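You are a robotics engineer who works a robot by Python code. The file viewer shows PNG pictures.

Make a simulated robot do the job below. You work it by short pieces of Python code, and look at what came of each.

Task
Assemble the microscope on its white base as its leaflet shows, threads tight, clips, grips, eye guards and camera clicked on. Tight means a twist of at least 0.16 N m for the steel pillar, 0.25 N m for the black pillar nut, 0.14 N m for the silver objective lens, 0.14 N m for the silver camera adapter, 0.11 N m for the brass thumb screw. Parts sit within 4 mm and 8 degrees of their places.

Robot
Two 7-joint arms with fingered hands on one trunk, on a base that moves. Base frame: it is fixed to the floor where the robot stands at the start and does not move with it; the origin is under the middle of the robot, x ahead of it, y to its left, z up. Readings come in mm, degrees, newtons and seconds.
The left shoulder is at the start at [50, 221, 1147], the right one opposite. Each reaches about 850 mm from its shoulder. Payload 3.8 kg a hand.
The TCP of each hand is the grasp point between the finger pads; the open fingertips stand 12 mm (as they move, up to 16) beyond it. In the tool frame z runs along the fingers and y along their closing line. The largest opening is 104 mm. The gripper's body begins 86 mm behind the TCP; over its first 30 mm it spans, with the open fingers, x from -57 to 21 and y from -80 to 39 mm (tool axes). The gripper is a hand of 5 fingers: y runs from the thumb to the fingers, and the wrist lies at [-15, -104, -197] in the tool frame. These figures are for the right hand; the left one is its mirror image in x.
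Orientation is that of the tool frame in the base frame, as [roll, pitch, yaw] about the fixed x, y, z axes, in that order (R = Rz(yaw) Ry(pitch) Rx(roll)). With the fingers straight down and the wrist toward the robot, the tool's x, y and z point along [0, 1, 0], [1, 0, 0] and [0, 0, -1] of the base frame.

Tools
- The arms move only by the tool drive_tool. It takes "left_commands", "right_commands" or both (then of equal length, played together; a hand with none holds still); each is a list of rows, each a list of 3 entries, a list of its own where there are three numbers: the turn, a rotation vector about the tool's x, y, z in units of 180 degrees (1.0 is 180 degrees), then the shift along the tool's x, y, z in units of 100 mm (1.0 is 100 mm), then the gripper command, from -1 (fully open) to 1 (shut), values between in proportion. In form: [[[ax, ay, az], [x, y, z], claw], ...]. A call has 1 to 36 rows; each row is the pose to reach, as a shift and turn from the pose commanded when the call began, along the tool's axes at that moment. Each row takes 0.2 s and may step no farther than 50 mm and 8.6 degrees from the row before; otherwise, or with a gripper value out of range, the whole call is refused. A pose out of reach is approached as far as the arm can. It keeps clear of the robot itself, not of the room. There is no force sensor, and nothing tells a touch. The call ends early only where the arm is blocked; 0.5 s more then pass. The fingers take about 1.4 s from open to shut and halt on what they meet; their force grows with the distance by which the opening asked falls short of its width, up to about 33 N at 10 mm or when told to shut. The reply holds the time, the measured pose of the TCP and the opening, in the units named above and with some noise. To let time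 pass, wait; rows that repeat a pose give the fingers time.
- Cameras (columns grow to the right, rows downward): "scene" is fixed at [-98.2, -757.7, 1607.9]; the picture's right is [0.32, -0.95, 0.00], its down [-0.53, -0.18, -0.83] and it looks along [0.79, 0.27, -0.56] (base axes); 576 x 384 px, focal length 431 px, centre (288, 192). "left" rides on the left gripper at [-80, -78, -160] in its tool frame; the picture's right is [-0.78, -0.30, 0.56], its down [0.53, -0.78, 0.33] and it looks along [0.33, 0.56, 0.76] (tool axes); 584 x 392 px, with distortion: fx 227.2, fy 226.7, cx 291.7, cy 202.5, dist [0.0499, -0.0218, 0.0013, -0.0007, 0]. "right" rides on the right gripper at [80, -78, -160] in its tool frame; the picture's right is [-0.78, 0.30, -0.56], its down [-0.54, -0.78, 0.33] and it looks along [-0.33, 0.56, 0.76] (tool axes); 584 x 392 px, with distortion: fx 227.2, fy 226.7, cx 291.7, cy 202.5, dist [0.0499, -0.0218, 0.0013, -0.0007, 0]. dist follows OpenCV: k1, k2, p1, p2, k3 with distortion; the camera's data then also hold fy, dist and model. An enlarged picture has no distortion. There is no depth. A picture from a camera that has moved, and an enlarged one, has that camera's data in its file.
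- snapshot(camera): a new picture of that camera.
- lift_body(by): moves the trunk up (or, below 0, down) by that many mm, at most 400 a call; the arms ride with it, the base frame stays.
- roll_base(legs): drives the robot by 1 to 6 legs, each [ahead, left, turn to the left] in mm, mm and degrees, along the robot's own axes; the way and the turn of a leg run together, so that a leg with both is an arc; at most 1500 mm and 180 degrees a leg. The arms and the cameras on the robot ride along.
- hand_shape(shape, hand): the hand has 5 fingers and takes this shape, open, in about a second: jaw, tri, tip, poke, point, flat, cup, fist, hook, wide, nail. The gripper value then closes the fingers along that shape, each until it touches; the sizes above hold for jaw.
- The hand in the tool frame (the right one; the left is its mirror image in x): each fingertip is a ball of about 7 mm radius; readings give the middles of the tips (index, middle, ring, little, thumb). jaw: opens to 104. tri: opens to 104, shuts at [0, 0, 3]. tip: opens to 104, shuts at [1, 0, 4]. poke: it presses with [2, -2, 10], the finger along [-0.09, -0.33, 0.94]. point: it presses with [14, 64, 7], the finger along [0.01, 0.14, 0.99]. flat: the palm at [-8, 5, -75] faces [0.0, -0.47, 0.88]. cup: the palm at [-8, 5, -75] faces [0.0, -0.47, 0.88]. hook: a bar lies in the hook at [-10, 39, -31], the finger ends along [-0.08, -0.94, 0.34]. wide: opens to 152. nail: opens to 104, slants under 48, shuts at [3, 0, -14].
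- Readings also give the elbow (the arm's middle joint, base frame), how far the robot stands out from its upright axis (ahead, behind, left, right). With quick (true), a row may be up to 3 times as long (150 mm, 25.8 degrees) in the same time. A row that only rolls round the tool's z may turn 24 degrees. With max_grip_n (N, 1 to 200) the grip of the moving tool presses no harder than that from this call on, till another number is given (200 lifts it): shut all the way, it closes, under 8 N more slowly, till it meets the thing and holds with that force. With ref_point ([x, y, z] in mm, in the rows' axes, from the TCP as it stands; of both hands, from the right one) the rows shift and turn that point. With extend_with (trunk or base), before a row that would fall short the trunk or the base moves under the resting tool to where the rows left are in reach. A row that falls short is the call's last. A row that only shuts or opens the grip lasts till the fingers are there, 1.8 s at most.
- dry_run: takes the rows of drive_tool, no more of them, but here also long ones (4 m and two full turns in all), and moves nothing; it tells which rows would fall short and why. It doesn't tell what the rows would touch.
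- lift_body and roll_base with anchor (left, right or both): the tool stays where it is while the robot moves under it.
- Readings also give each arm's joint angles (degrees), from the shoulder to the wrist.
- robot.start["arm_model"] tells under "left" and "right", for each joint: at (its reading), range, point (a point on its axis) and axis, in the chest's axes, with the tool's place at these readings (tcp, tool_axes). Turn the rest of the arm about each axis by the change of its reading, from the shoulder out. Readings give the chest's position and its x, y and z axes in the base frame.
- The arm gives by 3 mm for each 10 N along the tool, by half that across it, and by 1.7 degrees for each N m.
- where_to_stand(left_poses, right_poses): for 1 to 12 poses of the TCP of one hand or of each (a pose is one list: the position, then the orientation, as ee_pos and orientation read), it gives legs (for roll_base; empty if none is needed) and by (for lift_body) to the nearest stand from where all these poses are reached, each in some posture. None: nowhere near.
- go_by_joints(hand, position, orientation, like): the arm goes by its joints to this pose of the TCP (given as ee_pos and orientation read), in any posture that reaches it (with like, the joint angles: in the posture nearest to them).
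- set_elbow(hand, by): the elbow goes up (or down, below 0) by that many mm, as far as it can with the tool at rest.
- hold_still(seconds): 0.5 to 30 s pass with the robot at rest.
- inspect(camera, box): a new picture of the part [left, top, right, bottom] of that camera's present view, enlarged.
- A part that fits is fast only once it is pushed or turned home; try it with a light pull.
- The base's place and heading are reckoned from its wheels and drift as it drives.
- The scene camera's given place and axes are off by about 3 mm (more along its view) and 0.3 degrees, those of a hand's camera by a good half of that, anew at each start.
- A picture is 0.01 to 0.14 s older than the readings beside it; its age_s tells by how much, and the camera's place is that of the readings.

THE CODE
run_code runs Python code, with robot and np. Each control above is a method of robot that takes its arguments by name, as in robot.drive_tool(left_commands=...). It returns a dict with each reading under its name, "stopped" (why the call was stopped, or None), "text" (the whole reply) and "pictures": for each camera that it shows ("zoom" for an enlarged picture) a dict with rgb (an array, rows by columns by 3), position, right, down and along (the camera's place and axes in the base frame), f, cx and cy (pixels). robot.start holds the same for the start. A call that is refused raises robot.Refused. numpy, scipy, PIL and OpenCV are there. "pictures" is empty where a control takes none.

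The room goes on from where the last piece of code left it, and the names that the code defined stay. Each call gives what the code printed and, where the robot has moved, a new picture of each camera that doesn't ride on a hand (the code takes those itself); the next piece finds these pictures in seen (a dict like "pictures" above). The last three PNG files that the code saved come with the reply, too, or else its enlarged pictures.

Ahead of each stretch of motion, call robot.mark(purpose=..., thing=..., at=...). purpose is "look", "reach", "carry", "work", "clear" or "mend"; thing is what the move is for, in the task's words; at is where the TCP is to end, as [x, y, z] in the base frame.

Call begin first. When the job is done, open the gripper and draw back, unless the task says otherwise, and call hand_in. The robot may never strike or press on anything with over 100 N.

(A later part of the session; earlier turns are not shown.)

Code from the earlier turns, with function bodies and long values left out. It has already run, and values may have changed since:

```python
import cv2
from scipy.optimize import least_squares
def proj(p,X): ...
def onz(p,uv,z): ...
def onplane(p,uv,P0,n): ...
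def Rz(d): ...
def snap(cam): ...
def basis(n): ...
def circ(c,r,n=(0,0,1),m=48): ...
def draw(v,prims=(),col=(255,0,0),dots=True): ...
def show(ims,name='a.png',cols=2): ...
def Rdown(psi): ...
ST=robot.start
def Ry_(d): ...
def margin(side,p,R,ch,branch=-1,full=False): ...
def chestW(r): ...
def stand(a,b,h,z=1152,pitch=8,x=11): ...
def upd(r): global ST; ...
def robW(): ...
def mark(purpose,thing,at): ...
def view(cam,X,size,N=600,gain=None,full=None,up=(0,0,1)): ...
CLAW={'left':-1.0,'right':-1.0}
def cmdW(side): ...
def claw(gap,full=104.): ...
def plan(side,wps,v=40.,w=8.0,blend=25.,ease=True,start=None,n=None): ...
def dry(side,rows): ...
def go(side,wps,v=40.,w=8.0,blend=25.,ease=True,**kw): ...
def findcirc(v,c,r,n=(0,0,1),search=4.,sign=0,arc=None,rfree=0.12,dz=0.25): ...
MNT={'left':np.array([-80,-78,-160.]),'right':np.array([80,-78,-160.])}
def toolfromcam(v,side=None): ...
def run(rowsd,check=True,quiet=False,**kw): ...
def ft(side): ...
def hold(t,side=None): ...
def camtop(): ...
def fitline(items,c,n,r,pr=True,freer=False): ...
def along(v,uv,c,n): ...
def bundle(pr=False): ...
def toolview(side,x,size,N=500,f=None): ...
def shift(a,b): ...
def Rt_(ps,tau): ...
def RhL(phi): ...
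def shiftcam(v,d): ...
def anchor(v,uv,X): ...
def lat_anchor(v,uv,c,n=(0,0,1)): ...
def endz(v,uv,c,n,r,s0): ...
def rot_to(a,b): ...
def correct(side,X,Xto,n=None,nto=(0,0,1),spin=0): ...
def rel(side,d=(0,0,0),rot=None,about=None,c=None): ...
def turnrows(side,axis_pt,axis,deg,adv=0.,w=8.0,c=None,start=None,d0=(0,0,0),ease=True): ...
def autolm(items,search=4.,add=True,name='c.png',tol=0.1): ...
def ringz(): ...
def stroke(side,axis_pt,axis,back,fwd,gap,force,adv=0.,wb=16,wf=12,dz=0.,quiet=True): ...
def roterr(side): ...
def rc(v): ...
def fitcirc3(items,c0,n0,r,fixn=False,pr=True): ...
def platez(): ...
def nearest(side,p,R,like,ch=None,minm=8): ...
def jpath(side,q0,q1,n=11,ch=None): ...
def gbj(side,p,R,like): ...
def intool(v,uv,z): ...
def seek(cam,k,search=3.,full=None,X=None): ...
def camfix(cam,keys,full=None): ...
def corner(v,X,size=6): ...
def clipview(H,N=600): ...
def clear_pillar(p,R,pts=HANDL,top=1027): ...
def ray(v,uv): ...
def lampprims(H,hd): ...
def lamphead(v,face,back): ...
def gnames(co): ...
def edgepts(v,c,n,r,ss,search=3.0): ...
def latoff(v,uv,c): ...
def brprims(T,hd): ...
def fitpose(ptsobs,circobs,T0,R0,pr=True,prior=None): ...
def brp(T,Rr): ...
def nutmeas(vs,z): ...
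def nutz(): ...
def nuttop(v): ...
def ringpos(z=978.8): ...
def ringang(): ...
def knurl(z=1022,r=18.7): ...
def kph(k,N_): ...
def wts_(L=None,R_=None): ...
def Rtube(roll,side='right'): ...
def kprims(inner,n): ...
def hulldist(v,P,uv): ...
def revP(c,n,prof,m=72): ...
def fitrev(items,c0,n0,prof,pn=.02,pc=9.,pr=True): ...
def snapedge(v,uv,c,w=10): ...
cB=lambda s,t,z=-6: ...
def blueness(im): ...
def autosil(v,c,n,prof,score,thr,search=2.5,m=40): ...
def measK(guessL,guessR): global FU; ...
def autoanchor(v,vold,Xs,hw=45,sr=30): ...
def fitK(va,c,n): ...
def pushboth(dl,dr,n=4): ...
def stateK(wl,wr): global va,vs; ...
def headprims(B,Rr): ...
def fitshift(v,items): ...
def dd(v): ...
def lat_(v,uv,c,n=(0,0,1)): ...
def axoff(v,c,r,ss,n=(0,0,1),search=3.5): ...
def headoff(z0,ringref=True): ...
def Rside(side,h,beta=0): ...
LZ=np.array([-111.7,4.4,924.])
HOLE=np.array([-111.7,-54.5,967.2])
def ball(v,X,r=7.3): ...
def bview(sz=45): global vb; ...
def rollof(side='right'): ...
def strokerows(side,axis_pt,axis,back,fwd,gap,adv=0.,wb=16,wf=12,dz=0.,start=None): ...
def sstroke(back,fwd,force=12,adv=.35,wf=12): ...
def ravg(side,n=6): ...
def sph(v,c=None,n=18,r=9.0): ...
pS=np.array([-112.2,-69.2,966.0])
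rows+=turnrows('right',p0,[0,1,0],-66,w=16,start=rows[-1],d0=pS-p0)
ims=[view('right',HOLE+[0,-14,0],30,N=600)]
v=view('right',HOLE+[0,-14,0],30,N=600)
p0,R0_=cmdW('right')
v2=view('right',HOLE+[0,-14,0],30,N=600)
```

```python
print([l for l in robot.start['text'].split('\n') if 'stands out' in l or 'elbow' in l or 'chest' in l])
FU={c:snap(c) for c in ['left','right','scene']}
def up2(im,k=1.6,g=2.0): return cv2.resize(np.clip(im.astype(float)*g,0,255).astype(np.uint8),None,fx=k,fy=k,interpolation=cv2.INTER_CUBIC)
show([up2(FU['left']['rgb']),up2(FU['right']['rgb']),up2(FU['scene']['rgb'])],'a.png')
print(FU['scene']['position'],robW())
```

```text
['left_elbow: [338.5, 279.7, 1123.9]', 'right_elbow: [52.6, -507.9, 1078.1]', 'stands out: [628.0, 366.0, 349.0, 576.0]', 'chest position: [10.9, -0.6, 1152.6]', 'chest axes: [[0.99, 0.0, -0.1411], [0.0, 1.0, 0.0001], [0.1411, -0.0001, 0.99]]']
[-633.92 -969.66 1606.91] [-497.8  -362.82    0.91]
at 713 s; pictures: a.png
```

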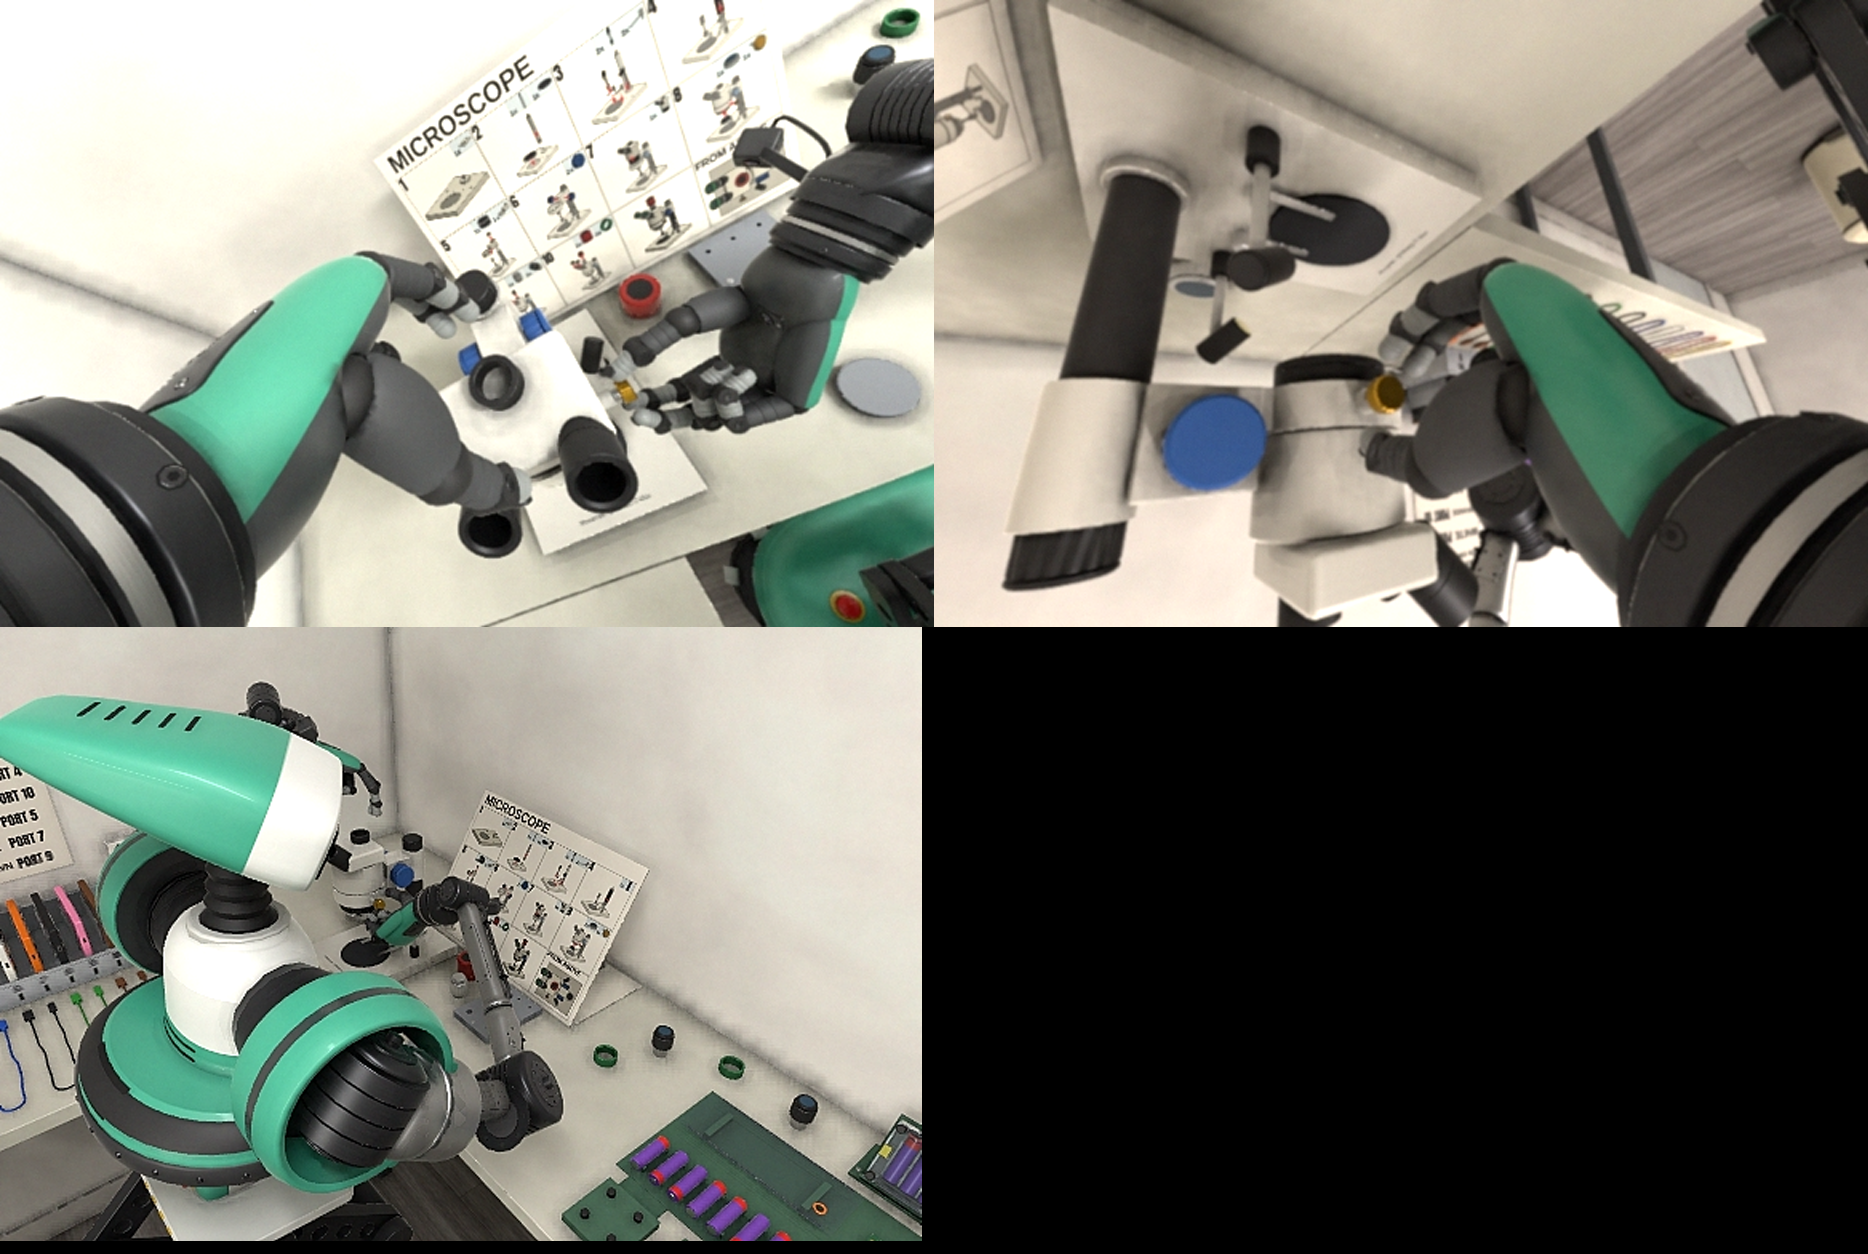

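```python
TN=np.array([.7071,0,-.7071])
def Rax(phi): return Ry_(-45)@Rdown(phi)
print(Rax(0).round(2))
EY=[np.array([140.4,-512,842.]),np.array([181,-733,842.])]; GU=[np.array([57.4,-466,812.]),np.array([197,-607,812.])]
MO=[np.array([-175.,-26,1076.]),np.array([-175.,36,1076.])]
def longest(vals,step,thr=10):
    b=(0,None);s=None
    for i,(x,m) in enumerate(vals):
        if m>=thr:
            if s is None: s=x
            if x-s>=b[0]: b=(x-s,s)
        else: s=None
    return b
out_=[]
for a_ in(-498,-560,-620,-680,-740):
  for h_ in(0,15,30,45,60):
    for db in(0,-80):
      b_=min(-363,-103-230*np.sin(np.radians(h_))-260*np.cos(np.radians(h_)))+db
      ch=stand(a_,b_,h_)
      ln=longest([(h,margin('left',LZ,Rside('left',h,5),ch)) for h in range(-50,71,10)],10,8)
      ad=[longest([(ps,margin(s,np.array([-99,5,1090.]),Rdown(ps),ch)) for ps in range(-150,181,15)],15) for s in('left','right')]
      ins={t:max((min(margin('right',m-TN*d,Rax(ph)@Ry_(-t),ch) for m in MO for d in(15,70)),ph) for ph in range(-180,180,20)) for t in(-20,0,20)}
      pk={t:min(max(margin('right',e,Rt_(ps,t),ch) for ps in range(-30,121,30)) for e in EY+GU) for t in(-20,0,20)}
      print(a_,int(b_),h_,'lens',ln,'adapt',ad,'ins',{t:(int(v[0]),v[1]) for t,v in ins.items()},'pick',{t:int(v) for t,v in pk.items()})
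```

```text
[[ 0.    0.71  0.71]
 [ 1.    0.    0.  ]
 [ 0.    0.71 -0.71]]
-498 -363 0 lens (20, -50) adapt [(225, -120), (0, None)] ins {-20: (-7, 60), 0: (-13, 100), 20: (-10, 120)} pick {-20: 53, 0: 55, 20: 52}
-498 -443 0 lens (40, -50) adapt [(225, -105), (0, None)] ins {-20: (-26, 60), 0: (-37, 80), 20: (-31, 120)} pick {-20: 55, 0: 50, 20: 54}
-498 -413 15 lens (60, -50) adapt [(195, -105), (0, None)] ins {-20: (-4, 60), 0: (-11, 100), 20: (-8, 120)} pick {-20: 53, 0: 55, 20: 52}
-498 -493 15 lens (70, -50) adapt [(195, -90), (0, None)] ins {-20: (-27, 60), 0: (-99, 160), 20: (-99, 160)} pick {-20: 54, 0: 59, 20: 54}
-498 -443 30 lens (70, -50) adapt [(195, -75), (60, 45)] ins {-20: (5, 60), 0: (-1, 100), 20: (1, 140)} pick {-20: 45, 0: 45, 20: 40}
-498 -523 30 lens (80, -50) adapt [(180, -60), (0, None)] ins {-20: (-14, 60), 0: (-99, 160), 20: (-24, 120)} pick {-20: 49, 0: 49, 20: 44}
-498 -449 45 lens (90, -50) adapt [(180, -60), (135, 0)] ins {-20: (22, 80), 0: (16, 100), 20: (19, 140)} pick {-20: 37, 0: 38, 20: 31}
-498 -529 45 lens (120, -50) adapt [(135, -30), (45, 45)] ins {-20: (7, 60), 0: (-2, 80), 20: (2, 120)} pick {-20: 36, 0: 36, 20: 33}
-498 -432 60 lens (90, -50) adapt [(105, -30), (195, -15)] ins {-20: (34, 100), 0: (26, 120), 20: (30, 160)} pick {-20: 29, 0: 29, 20: 24}
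-498 -512 60 lens (100, -50) adapt [(75, 0), (150, -15)] ins {-20: (27, 100), 0: (23, 120), 20: (27, 140)} pick {-20: 31, 0: 33, 20: 27}
-560 -363 0 lens (50, -50) adapt [(195, -105), (0, None)] ins {-20: (-4, 60), 0: (-11, 80), 20: (-8, 120)} pick {-20: 42, 0: 22, 20: 34}
-560 -443 0 lens (70, -50) adapt [(195, -90), (0, None)] ins {-20: (-26, 40), 0: (-99, 160), 20: (-33, 100)} pick {-20: 33, 0: 21, 20: 33}
-560 -413 15 lens (60, -50) adapt [(195, -90), (0, None)] ins {-20: (0, 60), 0: (-7, 80), 20: (-4, 120)} pick {-20: 55, 0: 57, 20: 54}
-560 -493 15 lens (80, -50) adapt [(180, -75), (0, None)] ins {-20: (-25, 40), 0: (-99, 160), 20: (-99, 160)} pick {-20: 57, 0: 57, 20: 58}
-560 -443 30 lens (80, -50) adapt [(165, -60), (30, 45)] ins {-20: (11, 60), 0: (3, 100), 20: (7, 120)} pick {-20: 53, 0: 55, 20: 52}
-560 -523 30 lens (110, -50) adapt [(150, -30), (0, None)] ins {-20: (-10, 60), 0: (-99, 160), 20: (-21, 120)} pick {-20: 54, 0: 57, 20: 52}
-560 -449 45 lens (100, -50) adapt [(120, -30), (120, 0)] ins {-20: (28, 60), 0: (23, 100), 20: (25, 140)} pick {-20: 44, 0: 42, 20: 44}
-560 -529 45 lens (110, -50) adapt [(75, 0), (0, 60)] ins {-20: (13, 60), 0: (4, 80), 20: (8, 120)} pick {-20: 46, 0: 47, 20: 48}
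-560 -432 60 lens (80, -50) adapt [(15, 15), (195, -30)] ins {-20: (36, 100), 0: (34, 120), 20: (35, 160)} pick {-20: 30, 0: 33, 20: 30}
-560 -512 60 lens (70, -40) adapt [(0, None), (120, 0)] ins {-20: (29, 80), 0: (27, 100), 20: (29, 140)} pick {-20: 38, 0: 37, 20: 34}
-620 -363 0 lens (60, -50) adapt [(195, -105), (0, None)] ins {-20: (-4, 60), 0: (-10, 80), 20: (-7, 120)} pick {-20: -99, 0: -99, 20: -99}
-620 -443 0 lens (70, -50) adapt [(195, -90), (0, None)] ins {-20: (-32, 40), 0: (-99, 160), 20: (-99, 160)} pick {-20: -99, 0: -99, 20: -99}
-620 -413 15 lens (70, -50) adapt [(180, -75), (0, None)] ins {-20: (1, 60), 0: (-5, 80), 20: (-2, 120)} pick {-20: 40, 0: 14, 20: 31}
-620 -493 15 lens (90, -50) adapt [(150, -45), (0, None)] ins {-20: (-99, 160), 0: (-99, 160), 20: (-99, 160)} pick {-20: 37, 0: -99, 20: 25}
-620 -443 30 lens (110, -50) adapt [(120, -30), (0, None)] ins {-20: (15, 60), 0: (8, 80), 20: (11, 120)} pick {-20: 59, 0: 54, 20: 57}
-620 -523 30 lens (110, -50) adapt [(90, -15), (0, None)] ins {-20: (-8, 40), 0: (-99, 160), 20: (-99, 160)} pick {-20: 59, 0: 52, 20: 56}
-620 -449 45 lens (90, -50) adapt [(45, 0), (105, 0)] ins {-20: (31, 60), 0: (27, 80), 20: (29, 120)} pick {-20: 47, 0: 51, 20: 50}
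-620 -529 45 lens (80, -40) adapt [(0, None), (0, None)] ins {-20: (17, 60), 0: (8, 80), 20: (13, 120)} pick {-20: 48, 0: 54, 20: 51}
-620 -432 60 lens (50, -40) adapt [(0, None), (165, -30)] ins {-20: (38, 100), 0: (36, 120), 20: (37, 160)} pick {-20: 34, 0: 35, 20: 37}
-620 -512 60 lens (30, -20) adapt [(0, None), (105, 0)] ins {-20: (38, 60), 0: (29, 100), 20: (32, 120)} pick {-20: 38, 0: 39, 20: 38}
-680 -363 0 lens (60, -50) adapt [(180, -90), (0, None)] ins {-20: (-5, 40), 0: (-14, 60), 20: (-10, 100)} pick {-20: -99, 0: -99, 20: -99}
-680 -443 0 lens (80, -50) adapt [(180, -60), (0, None)] ins {-20: (-99, 160), 0: (-99, 160), 20: (-99, 160)} pick {-20: -99, 0: -99, 20: -99}
-680 -413 15 lens (100, -50) adapt [(135, -45), (0, None)] ins {-20: (2, 40), 0: (-5, 80), 20: (-2, 120)} pick {-20: -99, 0: -99, 20: -99}
-680 -493 15 lens (110, -50) adapt [(105, -15), (0, None)] ins {-20: (-99, 160), 0: (-99, 160), 20: (-99, 160)} pick {-20: -99, 0: -99, 20: -99}
-680 -443 30 lens (90, -50) adapt [(60, 0), (0, None)] ins {-20: (17, 60), 0: (10, 80), 20: (13, 120)} pick {-20: 30, 0: -99, 20: 12}
-680 -523 30 lens (80, -40) adapt [(0, None), (0, None)] ins {-20: (-99, 160), 0: (-99, 160), 20: (-99, 160)} pick {-20: 27, 0: -99, 20: -99}
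-680 -449 45 lens (60, -40) adapt [(0, None), (45, 30)] ins {-20: (33, 60), 0: (31, 80), 20: (32, 120)} pick {-20: 51, 0: 40, 20: 47}
-680 -529 45 lens (40, -20) adapt [(0, None), (0, None)] ins {-20: (20, 60), 0: (11, 80), 20: (15, 120)} pick {-20: 54, 0: 41, 20: 48}
-680 -432 60 lens (10, -20) adapt [(0, None), (150, -30)] ins {-20: (41, 100), 0: (38, 120), 20: (39, 160)} pick {-20: 43, 0: 45, 20: 45}
-680 -512 60 lens (0, None) adapt [(0, None), (60, 15)] ins {-20: (43, 60), 0: (35, 80), 20: (40, 120)} pick {-20: 46, 0: 50, 20: 47}
-740 -363 0 lens (80, -50) adapt [(165, -60), (0, None)] ins {-20: (-11, 40), 0: (-99, 160), 20: (-17, 100)} pick {-20: -99, 0: -99, 20: -99}
-740 -443 0 lens (110, -50) adapt [(120, -30), (0, None)] ins {-20: (-99, 160), 0: (-99, 160), 20: (-99, 160)} pick {-20: -99, 0: -99, 20: -99}
-740 -413 15 lens (90, -50) adapt [(75, -15), (0, None)] ins {-20: (0, 40), 0: (-15, 60), 20: (-6, 100)} pick {-20: -99, 0: -99, 20: -99}
-740 -493 15 lens (90, -50) adapt [(30, 15), (0, None)] ins {-20: (-99, 160), 0: (-99, 160), 20: (-99, 160)} pick {-20: -99, 0: -99, 20: -99}
-740 -443 30 lens (80, -50) adapt [(0, None), (0, None)] ins {-20: (18, 40), 0: (9, 80), 20: (13, 100)} pick {-20: -99, 0: -99, 20: -99}
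-740 -523 30 lens (50, -30) adapt [(0, None), (0, None)] ins {-20: (-99, 160), 0: (-99, 160), 20: (-99, 160)} pick {-20: -99, 0: -99, 20: -99}
-740 -449 45 lens (20, -20) adapt [(0, None), (0, None)] ins {-20: (33, 40), 0: (32, 80), 20: (33, 100)} pick {-20: -99, 0: -99, 20: -99}
-740 -529 45 lens (0, None) adapt [(0, None), (0, None)] ins {-20: (21, 40), 0: (5, 60), 20: (15, 100)} pick {-20: -99, 0: -99, 20: -99}
-740 -432 60 lens (0, None) adapt [(0, None), (90, 0)] ins {-20: (43, 80), 0: (42, 100), 20: (42, 140)} pick {-20: -99, 0: -99, 20: -99}
-740 -512 60 lens (0, None) adapt [(0, None), (0, None)] ins {-20: (47, 60), 0: (40, 80), 20: (45, 120)} pick {-20: 31, 0: -99, 20: 17}
at 713 s; pictures: none, as the robot has not moved
```

```python
LP=np.array([-35.8,163,810.5]); ch=chestW(ST); ch2=stand(-540,-449,45)
for ps in(-15,0,15):
    print(ps,'pick',[(t,int(margin('left',LP,Rt_(ps,t),ch))) for t in(20,30,40)],'nut',[(t,int(margin('left',np.array([7.5,4.5,1041]),Rt_(ps,t),ch))) for t in(30,45,60,75,85)])
for P in([-200,130,915],[-230,100,915],[-200,130,980]):
    print(P,[(h,int(margin('left',np.array(P,float),Rside('left',h,5),ch)),int(margin('left',np.array(P,float),Rside('left',h,5),ch2))) for h in(-80,-70,-60,-50,-40,-30)])
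print([(ps,int(margin('right',np.array([-25,-187,870.]),Rdown(ps),ch)),int(margin('right',np.array([-25,-187,870.]),Rdown(ps),ch2))) for ps in(45,60,75,90,105,120)])
print([(h,int(margin('left',LZ,Rside('left',h,5),ch2))) for h in range(-60,71,10)])
print([(ps,int(margin('right',np.array([-99,5,1090.]),Rdown(ps),ch2)),int(margin('left',np.array([-99,5,1090.]),Rdown(ps),ch2))) for ps in range(-60,151,15)])
v=view('left',[-25,-187,825],110,N=700,full=FU['left']); v2=view('scene',[-25,-187,825],110,N=700,full=FU['scene']); show([v,v2],'a.png')
```

```text
-15 pick [(20, 50), (30, 41), (40, 25)] nut [(30, 46), (45, 39), (60, 34), (75, 29), (85, 26)]
0 pick [(20, 54), (30, 46), (40, 42)] nut [(30, 43), (45, 49), (60, 44), (75, 35), (85, 30)]
15 pick [(20, 48), (30, 50), (40, 43)] nut [(30, 33), (45, 36), (60, 39), (75, 38), (85, 34)]
[-200, 130, 915] [(-80, 26, -99), (-70, 33, -99), (-60, 37, 22), (-50, 35, 25), (-40, 32, 29), (-30, 24, 42)]
[-230, 100, 915] [(-80, 27, -99), (-70, 34, 25), (-60, 34, 26), (-50, 32, 23), (-40, 26, 32), (-30, 19, 47)]
[-200, 130, 980] [(-80, 27, -99), (-70, 30, -99), (-60, 26, 35), (-50, 23, 30), (-40, 22, 29), (-30, 16, 42)]
[(45, 31, 33), (60, 32, 35), (75, 32, 38), (90, 30, 44), (105, 25, 50), (120, 18, 54)]
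[(-60, 26), (-50, 34), (-40, 49), (-30, 44), (-20, 30), (-10, 24), (0, 22), (10, 22), (20, 22), (30, 16), (40, 12), (50, 9), (60, 4), (70, -4)]
[(-60, -99, -99), (-45, -99, -99), (-30, -99, 31), (-15, 3, 32), (0, 17, 37), (15, 22, 37), (30, 26, 34), (45, 29, 29), (60, 30, 25), (75, 32, 23), (90, 32, 19), (105, 32, 10), (120, 30, -99), (135, -99, -99), (150, -99, -99)]
at 713 s; pictures: a.png
```

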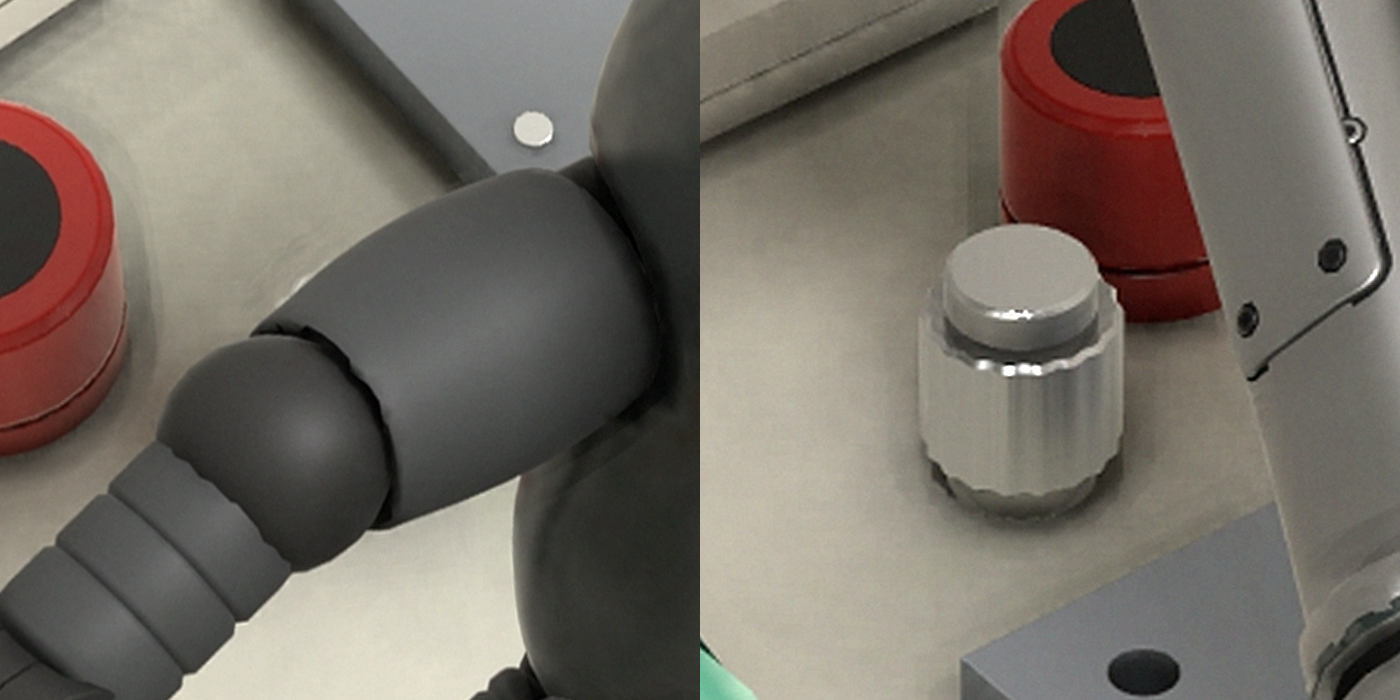

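```python
AD=onz(v2,(322,268),842.3); print('adapter',AD)
pr,Rr_=cmdW('right')
rowsR=plan('right',[(pr+[0,-35,0],Rt_(0,-90)@Rz(100),claw(40)),([-85,-160,960],Rt_(15,-65),claw(48)),([AD[0],AD[1],885],Rdown(80),claw(50))],v=[20,30,30],w=8.3,blend=25)
print(len(rowsR),dry('right',rowsR))
RL=Rt_(0,30); pL=LP+[0,1.7,3]
rowsL=plan('left',[([-100,110,1100],Rt_(0,18),-1),([-45,175,930],RL,claw(76)),(pL+[0,8,32],RL,claw(74))],v=[35,35,22],w=8,blend=35,start=(*cmdW('left'),-1))
print(len(rowsL),dry('left',rowsL))
for p,R,c in rowsL: print(p.round(),(p+R@MNT['left']).round(),(p+R@[0,-62,5]).round())
```

```text
adapter [ -29.25 -185.37  842.3 ]
27 right hand would fall short: row 25, 26, 27 (row 25: joint 5, 7 at its end (1 is at the shoulder); short by 2.0 mm and 126.0 degrees; another posture of the arm reaches the last pose; with extend_with the robot looks for a place from which the rows are in reach)
right fingertips at the last pose, as now bent (base frame): [[857.0, -410.0, 881.0], [870.0, -422.0, 882.0], [861.0, -455.0, 941.0], [867.0, -464.0, 947.0], [830.0, -452.0, 882.0]]
14 every row is in reach
left fingertips at the last pose, as now bent (base frame): [[1076.0, -168.0, 846.0], [1085.0, -155.0, 837.0], [1063.0, -88.0, 880.0], [1070.0, -76.0, 880.0], [1000.0, -107.0, 843.0]]
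[-117.   16. 1111.] [-195.  -37. 1282.] [-180.   16. 1106.]
[-112.   47. 1107.] [-189.    2. 1280.] [-174.   46. 1102.]
[-105.   81. 1103.] [-183.   46. 1279.] [-167.   80. 1098.]
[ -98.  108. 1091.] [-176.   82. 1268.] [-160.  106. 1086.]
[ -89.  124. 1065.] [-167.  105. 1242.] [-151.  122. 1060.]
[ -79.  135. 1034.] [-157.  123. 1212.] [-141.  133. 1029.]
[ -68.  147. 1003.] [-146.  142. 1181.] [-130.  145.  998.]
[-58. 159. 972.] [-136.  161. 1150.] [-120.  157.  967.]
[-49. 170. 940.] [-127.  178. 1119.] [-111.  167.  936.]
[-44. 173. 915.] [-122.  184. 1094.] [-106.  171.  911.]
[-41. 174. 894.] [-119.  185. 1073.] [-103.  172.  890.]
[-39. 173. 872.] [-117.  184. 1051.] [-101.  171.  868.]
[-37. 173. 853.] [-115.  184. 1031.] [-99. 170. 848.]
[-36. 173. 846.] [-114.  183. 1024.] [-98. 170. 841.]
at 713 s; pictures: scene
```

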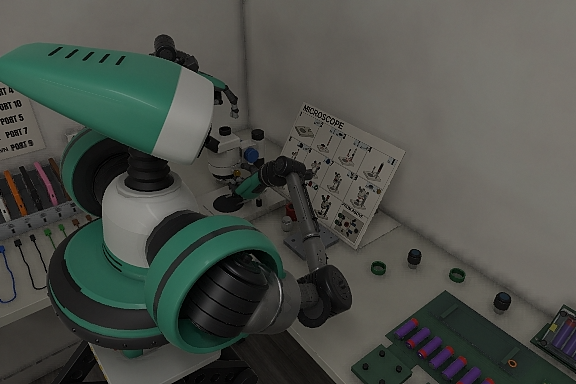

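```python
cands={}
for nm,mid,pse in [('a',[([-105,-140,975],Rt_(0,-90)@Rz(0),claw(48)),([-70,-170,940],Rt_(55,-35),claw(48))],80),
               ('b',[([-100,-150,985],Rt_(0,-90)@Rz(-15),claw(48))],80),
               ('c',[([-90,-160,960],Rt_(0,-50),claw(48))],60),
               ('d',[([-90,-160,960],Rt_(-10,-60)@Rz(50),claw(48)),([-60,-180,920],Rt_(10,-10),claw(48))],60),
               ('e',[([-90,-160,960],Rt_(-10,-60)@Rz(50),claw(48))],30),
               ('f',[([-90,-160,960],Rt_(0,-60),claw(48))],30)]:
    rr_=plan('right',[(pr+[0,-35,0],Rt_(0,-90)@Rz(100),claw(40))]+mid+[([AD[0],AD[1],885],Rdown(pse),claw(50))],v=28,w=8.3,blend=25); cands[nm]=rr_
    print(nm,len(rr_),dry('right',rr_).split('\n')[0][:170])
q0=np.array(ST['right_joint angles']); print(q0)
for ps in(45,80): print(ps,nearest('right',np.array([AD[0],AD[1],885]),Rdown(ps),q0,minm=20), margin('right',np.array([AD[0],AD[1],885]),Rdown(ps),ch,full=True),margin('right',np.array([AD[0],AD[1],885]),Rdown(ps),ch2,full=True),sep='\n')
```

```text
a 30 right hand would fall short: row 28 (row 28: joint 3, 7 at its end (1 is at the shoulder); short by 11.0 mm and 300.0 degrees; another posture of the arm reaches the last
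b 31 right hand would fall short: row 28 (row 28: joint 3, 7 at its end (1 is at the shoulder); short by 9.0 mm and 280.0 degrees; another posture of the arm reaches the last 
c 26 every row is in reach
d 27 every row is in reach
e 23 every row is in reach
f 24 every row is in reach
[ 55.2  -1.6 -57.9  87.5  78.1 -67.4 170.3]
45
(np.float64(215.75481303264036), array([ 57.82,   0.54, -60.27,  91.2 ,  30.55, -79.21,  24.73]), array([-211.35, -557.24,  974.01]), np.float64(21.636058662279254))
(np.float64(31.448960151400513), array([ 86.64,   8.45, -89.6 ,  91.2 ,  53.29, -61.14,  45.8 ]), array([-156.15, -592.76, 1093.91]))
(np.float64(32.55810026507248), array([ 107.51,   53.36, -111.8 ,  111.44,   53.78,  -58.26,   72.05]), array([ -55.74, -585.6 , 1168.27]))
80
(np.float64(230.4012461989484), array([ 64.44,   2.66, -60.37,  81.1 ,  60.62, -71.79, -15.87]), array([-191.79, -567.64, 1001.69]), np.float64(25.65618390354777))
(np.float64(32.095863512037994), array([ 88.13,   9.1 , -89.49,  81.1 ,  85.88, -50.79,  -8.71]), array([-154.86, -596.04, 1101.51]))
(np.float64(39.14401516763803), array([ 100.7 ,   59.05, -103.74,  104.86,   78.79,  -42.5 ,   15.78]), array([ -57.66, -612.59, 1147.89]))
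at 713 s; pictures: scene
```

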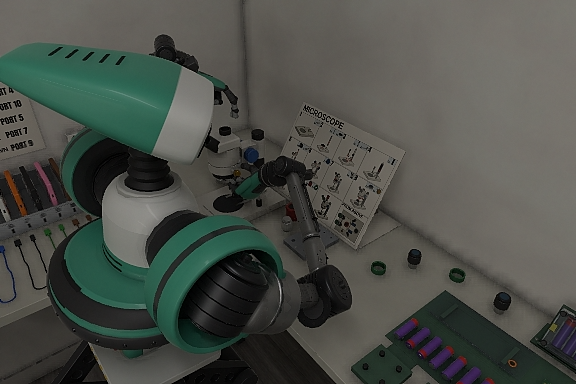

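```python
rowsR=plan('right',[(pr+[0,-40,0],Rt_(0,-90)@Rz(102),claw(40)),([-90,-170,960],Rt_(-5,-58)@Rz(48),claw(48)),([AD[0],AD[1],885],Rdown(55),claw(50))],v=28,w=8.3,blend=25)
print(len(rowsR),dry('right',rowsR).split('\n')[0])
for p,R,c in rowsR[::2]: print(p.round(),'cam',(p+R@MNT['right']).round(),'wr',(p+R@[-15,-104,-197]).round(),'kn',(p+R@[0,55,-50]).round())
```

```text
25 every row is in reach
[-112.  -77.  966.] cam [  -8. -237. 1006.] wr [ -85. -274. 1067.] kn [-134. -127.  915.]
[-109. -115.  965.] cam [ -17. -271. 1037.] wr [-107. -307. 1078.] kn [-116. -167.  913.]
[-105. -130.  964.] cam [ -28. -268. 1079.] wr [-123. -304. 1103.] kn [ -97. -190.  920.]
[ -99. -146.  962.] cam [ -47. -261. 1112.] wr [-145. -300. 1118.] kn [ -79. -211.  931.]
[ -92. -160.  959.] cam [ -74. -249. 1132.] wr [-169. -293. 1121.] kn [ -63. -227.  943.]
[ -84. -169.  952.] cam [ -87. -235. 1136.] wr [-171. -295. 1115.] kn [ -44. -231.  950.]
[ -77. -173.  944.] cam [ -88. -221. 1132.] wr [-153. -301. 1110.] kn [ -24. -224.  954.]
[ -68. -175.  933.] cam [ -94. -208. 1124.] wr [-135. -302. 1104.] kn [  -7. -211.  955.]
[ -60. -178.  923.] cam [-103. -197. 1112.] wr [-118. -301. 1100.] kn [   5. -195.  955.]
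[ -51. -180.  912.] cam [-113. -192. 1097.] wr [-104. -297. 1095.] kn [  11. -179.  953.]
[ -43. -182.  902.] cam [-125. -192. 1079.] wr [ -91. -291. 1091.] kn [  11. -162.  949.]
[ -35. -184.  891.] cam [-135. -197. 1058.] wr [ -81. -284. 1086.] kn [   7. -148.  941.]
[ -29. -185.  885.] cam [-140. -203. 1045.] wr [ -77. -279. 1082.] kn [   2. -140.  935.]
at 713 s; pictures: scene
```

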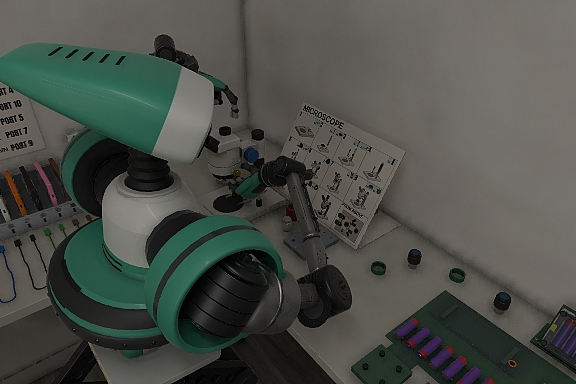

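```python
pK=np.array([-150,-160,900.]); RK=Rt_(0,-90)@Rz(114); print(pK+RK@MNT['right'])
q=np.array(ST['right_joint angles'])
for u in np.linspace(0,1,6):
    c_=stand(-497.7-42*u,-363-86*u,.9+44*u); r_=nearest('right',pK,RK,q,ch=c_,minm=6); q=r_[1]; print(round(u,1),q.round(),r_[2].round(),round(r_[3]),'best',int(margin('right',pK,RK,c_)))
rowsR=plan('right',[(pr+[0,-40,0],None,claw(36)),(pK,RK,None)],v=25,blend=25); print(len(rowsR),dry('right',rowsR).split('\n')[0])
```

```text
[ -45.19 -320.    938.72]
0.0 [ 41.  16. -56. 106.  76. -67. 165.] [-273. -636.  914.] 7 best 23
0.2 [ 29.  13. -42. 110.  66. -74. 165.] [-288. -616.  885.] 7 best 20
0.4 [ 21.  11. -30. 114.  60. -79. 165.] [-299. -602.  870.] 7 best 19
0.6 [ 15.  10. -21. 117.  56. -81. 165.] [-302. -595.  863.] 7 best 18
0.8 [ 10.  11. -12. 121.  55. -80. 166.] [-297. -598.  861.] 6 best 10
1.0 [  5.   8.  -2. 124.  53. -83. 164.] [-308. -587.  856.] 8 best 18
7 every row is in reach
at 713 s; pictures: scene
```

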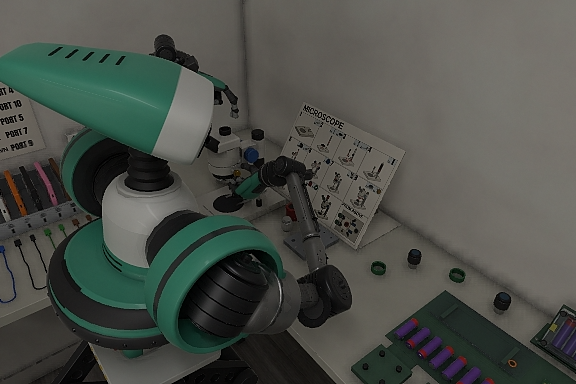

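```python
mark('reach','silver objective lens',pL)
r=upd(robot.hand_shape(shape='tip',hand='left')); CLAW['left']=-1; print(np.array(ST['left_fingertips']))
rowsR=plan('right',[(pr+[0,-40,0],Rt_(0,-90)@Rz(102),claw(40)),([-90,-170,960],Rt_(-5,-58)@Rz(48),claw(48)),([AD[0],AD[1],885],Rdown(55),claw(50))],v=28,w=8.3,blend=25)
rowsL=plan('left',[([-100,110,1116],Rt_(0,18),-1),([-45,178,930],RL,claw(78)),(pL+[0,8,30],RL,claw(74))],v=[30,30,20],w=8,blend=30)
run({'left':rowsL,'right':rowsR})
FU={c:snap(c) for c in ['left','right','scene']}
vl=view('left',LP+[0,0,15],130,N=900,full=FU['left']); show([draw(vl,[circ([LP[0],LP[1],819.6],24,[0,0,1]),circ([LP[0],LP[1],815],27,[0,0,1])]),view('scene',LP+[0,20,50],220,N=900,full=FU['scene'])],'a.png'); print(np.array(ST['left_fingertips']))
```

```text
[[  0.2  57.4   2.1]
 [  9.2  -3.9 -43.6]
 [ 25.   -6.2 -55.1]
 [ 37.3  -7.9 -61.3]
 [  0.  -61.1   2.7]]
left t=720.7 cmd [-35.8 172.7 843.5] psi 0.0 | read [ 1.22 -2.38  0.5 ] cam [ 0.99 -3.89  0.01] fk [ 0.02 -2.39  0.67] rot [ 0.17  0.2  -0.29] gap 71.4 q [16.8, 48.9, 24.0, 68.6, 80.9, -81.2, -22.7] [' [40.0, -150.0]']
right t=720.7 cmd [ -29.25 -185.37  885.  ] psi 55.0 | read [-0.16 -0.38  1.  ] cam [ 2.46 -0.16  1.28] fk [-0.3  -0.01  1.2 ] rot [ 0.15 -0.23  0.03] gap 49.5 q [94.5, 9.5, -97.1, 90.0, 65.6, -50.3, 35.9] [' [100.0, -90.0]']
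[[  0.1  44.    4. ]
 [  9.6  -4.3 -46.9]
 [ 25.   -6.2 -55.1]
 [ 36.9  -7.9 -62.5]
 [  0.4 -45.1   2.5]]
at 721 s; pictures: scene, a.png
```

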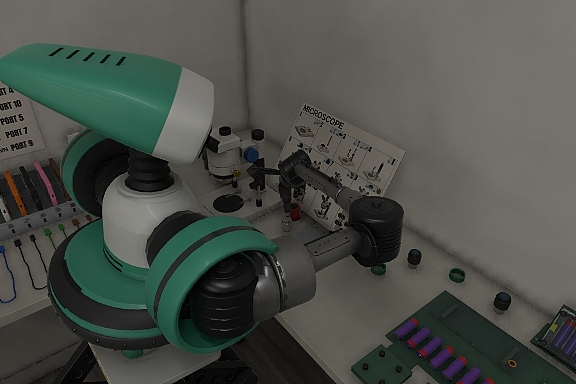

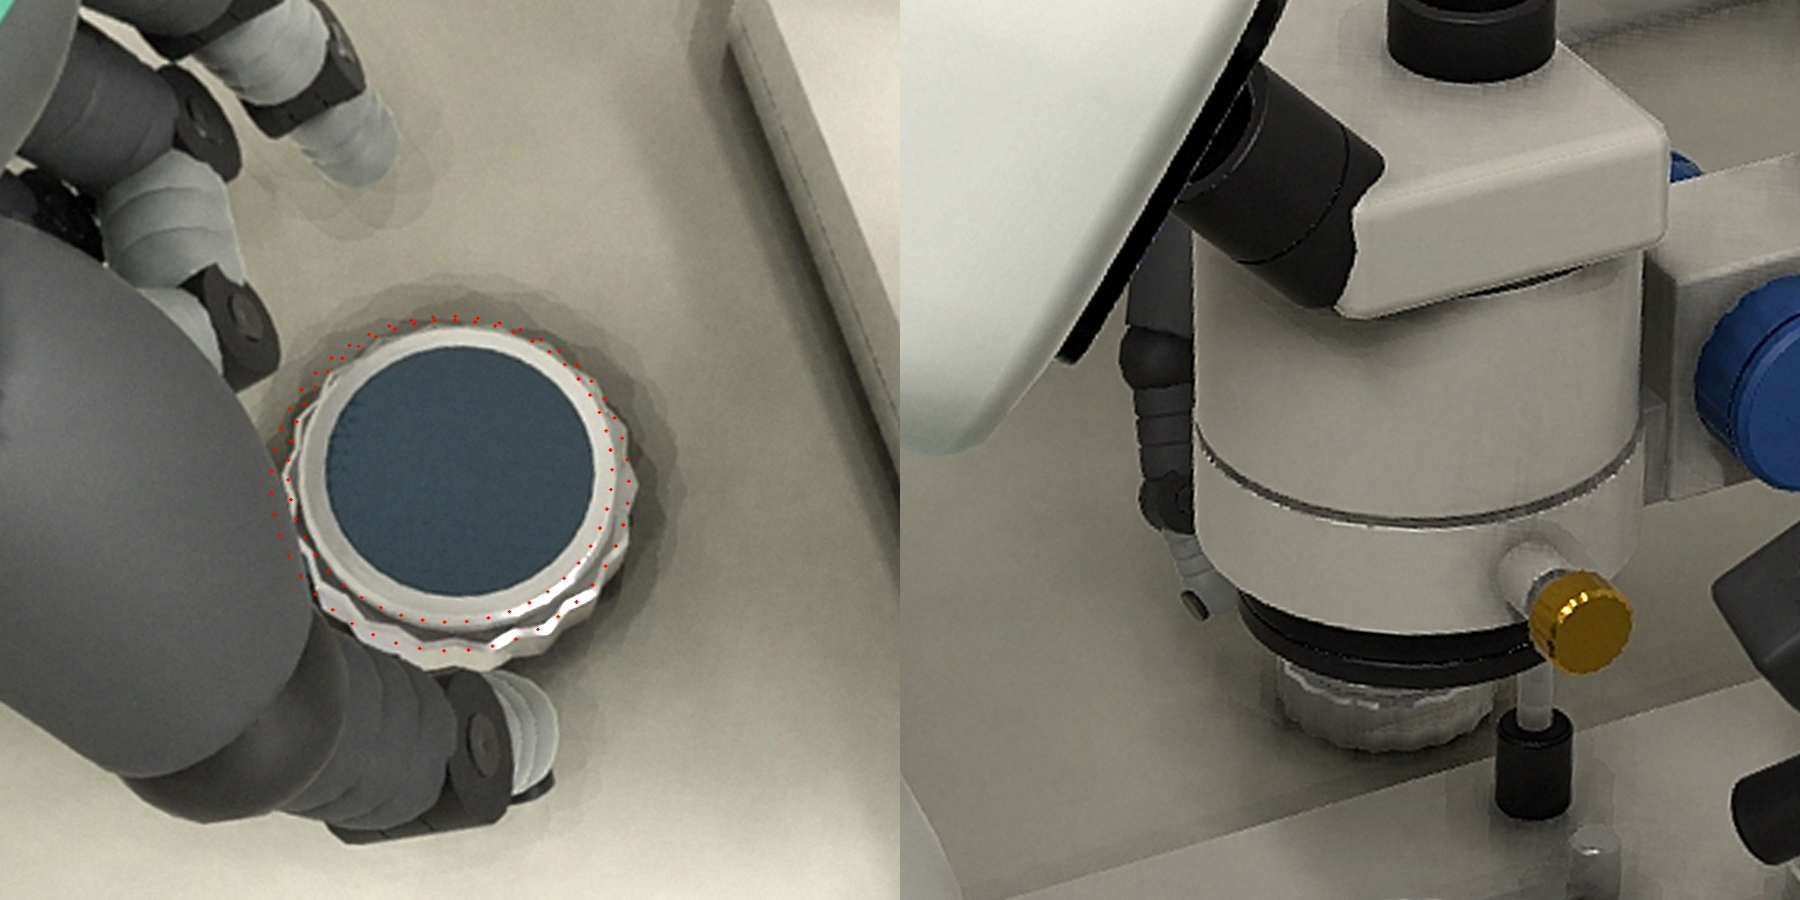

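```python
pk,Rk=toolfromcam(vl)
def intoolx(v,uv,x):
    pk,Rk=toolfromcam(v); X=onplane(v,uv,pk+Rk[:,0]*x,Rk[:,0]); return Rk.T@(X-pk)
for nm,uv,x in [('mid DIP',(245,318),1.5),('mid DIP edge',(281,350),1.5),('mid PIP',(200,113),1.5),('idx DIP',(343,45),-8),('idx tip',(358,145),0),('thumb tip',(510,730),0),('thumb IP',(483,745),-9.5)]: print(nm,intoolx(vl,uv,x).round(1))
cl=findcirc(vl,onz(vl,(461,471),819.6),20.2,search=3); print(cl)
pc,Rc=cmdW('left'); print('lens rel. cmd',pc+(cl[0]-pk), pk)
```

```text
mid DIP [  1.5   2.3 -32.8]
mid DIP edge [  1.5   0.1 -26.4]
mid PIP [  1.5  30.6 -33.8]
idx DIP [-8.  49.  -9.5]
idx tip [-0.  43.4  4.4]
thumb tip [  0.  -44.4   7.2]
thumb IP [ -9.5 -50.7 -20.6]
(array([-36.49, 161.66, 819.6 ]), np.float64(19.911320818773127), 0.028013323866663657)
lens rel. cmd [-37.48 165.55 819.59] [-34.81 168.81 843.51]
at 721 s; pictures: none, as the robot has not moved
```

```python
p1=np.array([-37.0,166.3,813.6])
rows=plan('left',[(p1,None,claw(68))],v=10); rows+=[(p1,RL,1.0)]
run({'left':rows},max_grip_n=10); hold(.5); print(np.array(ST['left_fingertips']))
vl=view('left',LP+[0,0,5],100,N=800); show([vl,view('scene',LP+[0,0,5],100,N=800)],'a.png')
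```

```text
left t=724.2 cmd [-37.  166.3 813.6] psi 0.0 | read [ 0.61 -1.38  0.2 ] cam [ 1.33 -2.18 -1.53] fk [ 0.85 -1.07  0.46] rot [ 0.16  0.29 -0.3 ] gap 47.6 q [16.2, 46.7, 23.2, 66.8, 80.1, -78.9, -25.5] [' [40.0, -140.0]']
[[  0.1  29.6   4. ]
 [  8.9  -3.3 -58. ]
 [ 24.4  -5.3 -65.3]
 [ 36.8  -4.7 -69.5]
 [  0.  -33.    2.7]]
at 725 s; pictures: scene, a.png
```

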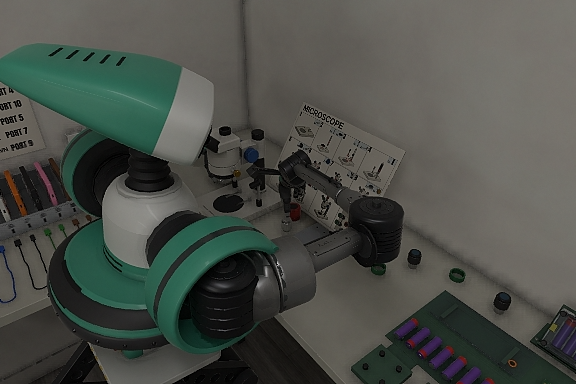

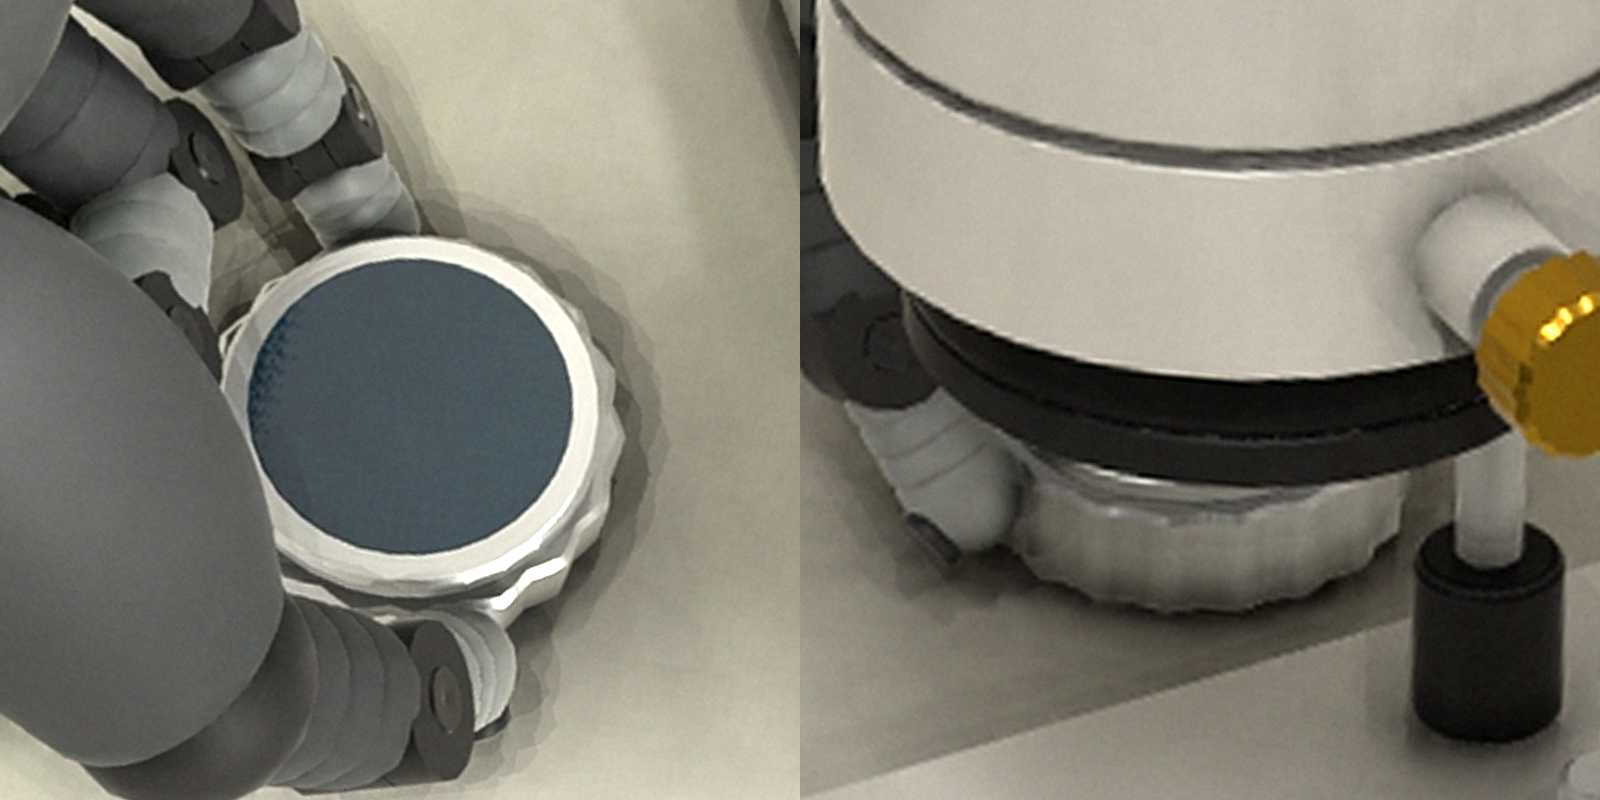

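```python
NT=np.array([7.5,4.5,1035.])
mark('carry','silver objective lens',NT+[0,1.7,12])
def lensfit(v,c0,n0,uvs=None,pr=True):
    """blue disc r=19.95 from its colour outline"""
    im=v['rgb'].astype(float); s=(im[...,2]-im[...,0])/(im.sum(2)+30); m=(cv2.GaussianBlur(s,(0,0),1.2)>.045).astype(np.uint8)
    n,lab=cv2.connectedComponents(m); u=proj(v,c0).astype(int); m=(lab==lab[u[1],u[0]]).astype(np.uint8)
    cs=max(cv2.findContours(m,cv2.RETR_EXTERNAL,cv2.CHAIN_APPROX_NONE)[0],key=len)[:,0,:]+.5
    br=cv2.dilate(im.mean(2).astype(np.float32),np.ones((11,11))); cs=np.array([q for q in cs if br[int(q[1]),int(q[0])]>1.5*im[u[1],u[0]].mean()])[::6]
    n0=np.array(n0,float); e1,e2=basis(n0)
    def un(x): n=n0+x[3]*e1+x[4]*e2; return c0+x[:3],n/np.linalg.norm(n)
    rays=np.array([ray(v,q)[1] for q in cs]); o=v['position']
    def r__(x):
        c,n=un(x); t=((c-o)@n)/(rays@n); P=o+rays*t[:,None]; return np.linalg.norm(P-c,axis=1)-RLENS
    s=least_squares(r__,np.zeros(5),x_scale=[1,1,1,.02,.02],loss='soft_l1',f_scale=.15); c,n=un(s.x)
    if pr: print('lens top',c.round(2),'n',n.round(3),'rms',np.median(np.abs(s.fun)).round(3),len(cs))
    return c,n
RLENS=19.95
c_a,n_a=lensfit(vl,np.array([-36.5,162,819.6]),[0,0,1]); pk,Rk=toolfromcam(vl); print('in tool',Rk.T@(c_a-pk),Rk.T@n_a)
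p0,R0_=cmdW('left'); go('left',[(p0+[0,0,25],None,None)],v=9); print(ft('left')[[0,1,2,9,10,11]])
vl=view('left',LP+[0,0,30],100,N=800); c_b,n_b=lensfit(vl,np.array([-36.5,162,844.6]),[0,0,1]); pk,Rk=toolfromcam(vl); print('in tool',Rk.T@(c_b-pk),Rk.T@n_b)
show([vl],'a.png')
```

```text
lens top [-36.33 161.82 816.07] n [ 0.03 -0.02  1.  ] rms 0.08 146
in tool [-3.91 -0.79 -2.15] [-0.52  0.02 -0.86]
left t=726.0 cmd [-37.  166.3 838.6] psi 0.0 | read [ 2.86 -0.61 -1.2 ] cam [ 3.03 -0.41 -1.03] fk [ 2.13 -0.94 -1.46] rot [ 0.03 -0.17 -0.24] gap 47.1 q [15.6, 48.7, 23.7, 69.0, 81.8, -79.9, -23.0] [' [40.0, -150.0]']
[  0.1  29.6   4.    0.  -33.    2.7]
lens top [-34.77 163.74 841.22] n [ 0.01 -0.02  1.  ] rms 0.054 146
in tool [-3.68 -0.77 -2.1 ] [-0.52  0.02 -0.86]
at 726 s; pictures: scene, a.png
```

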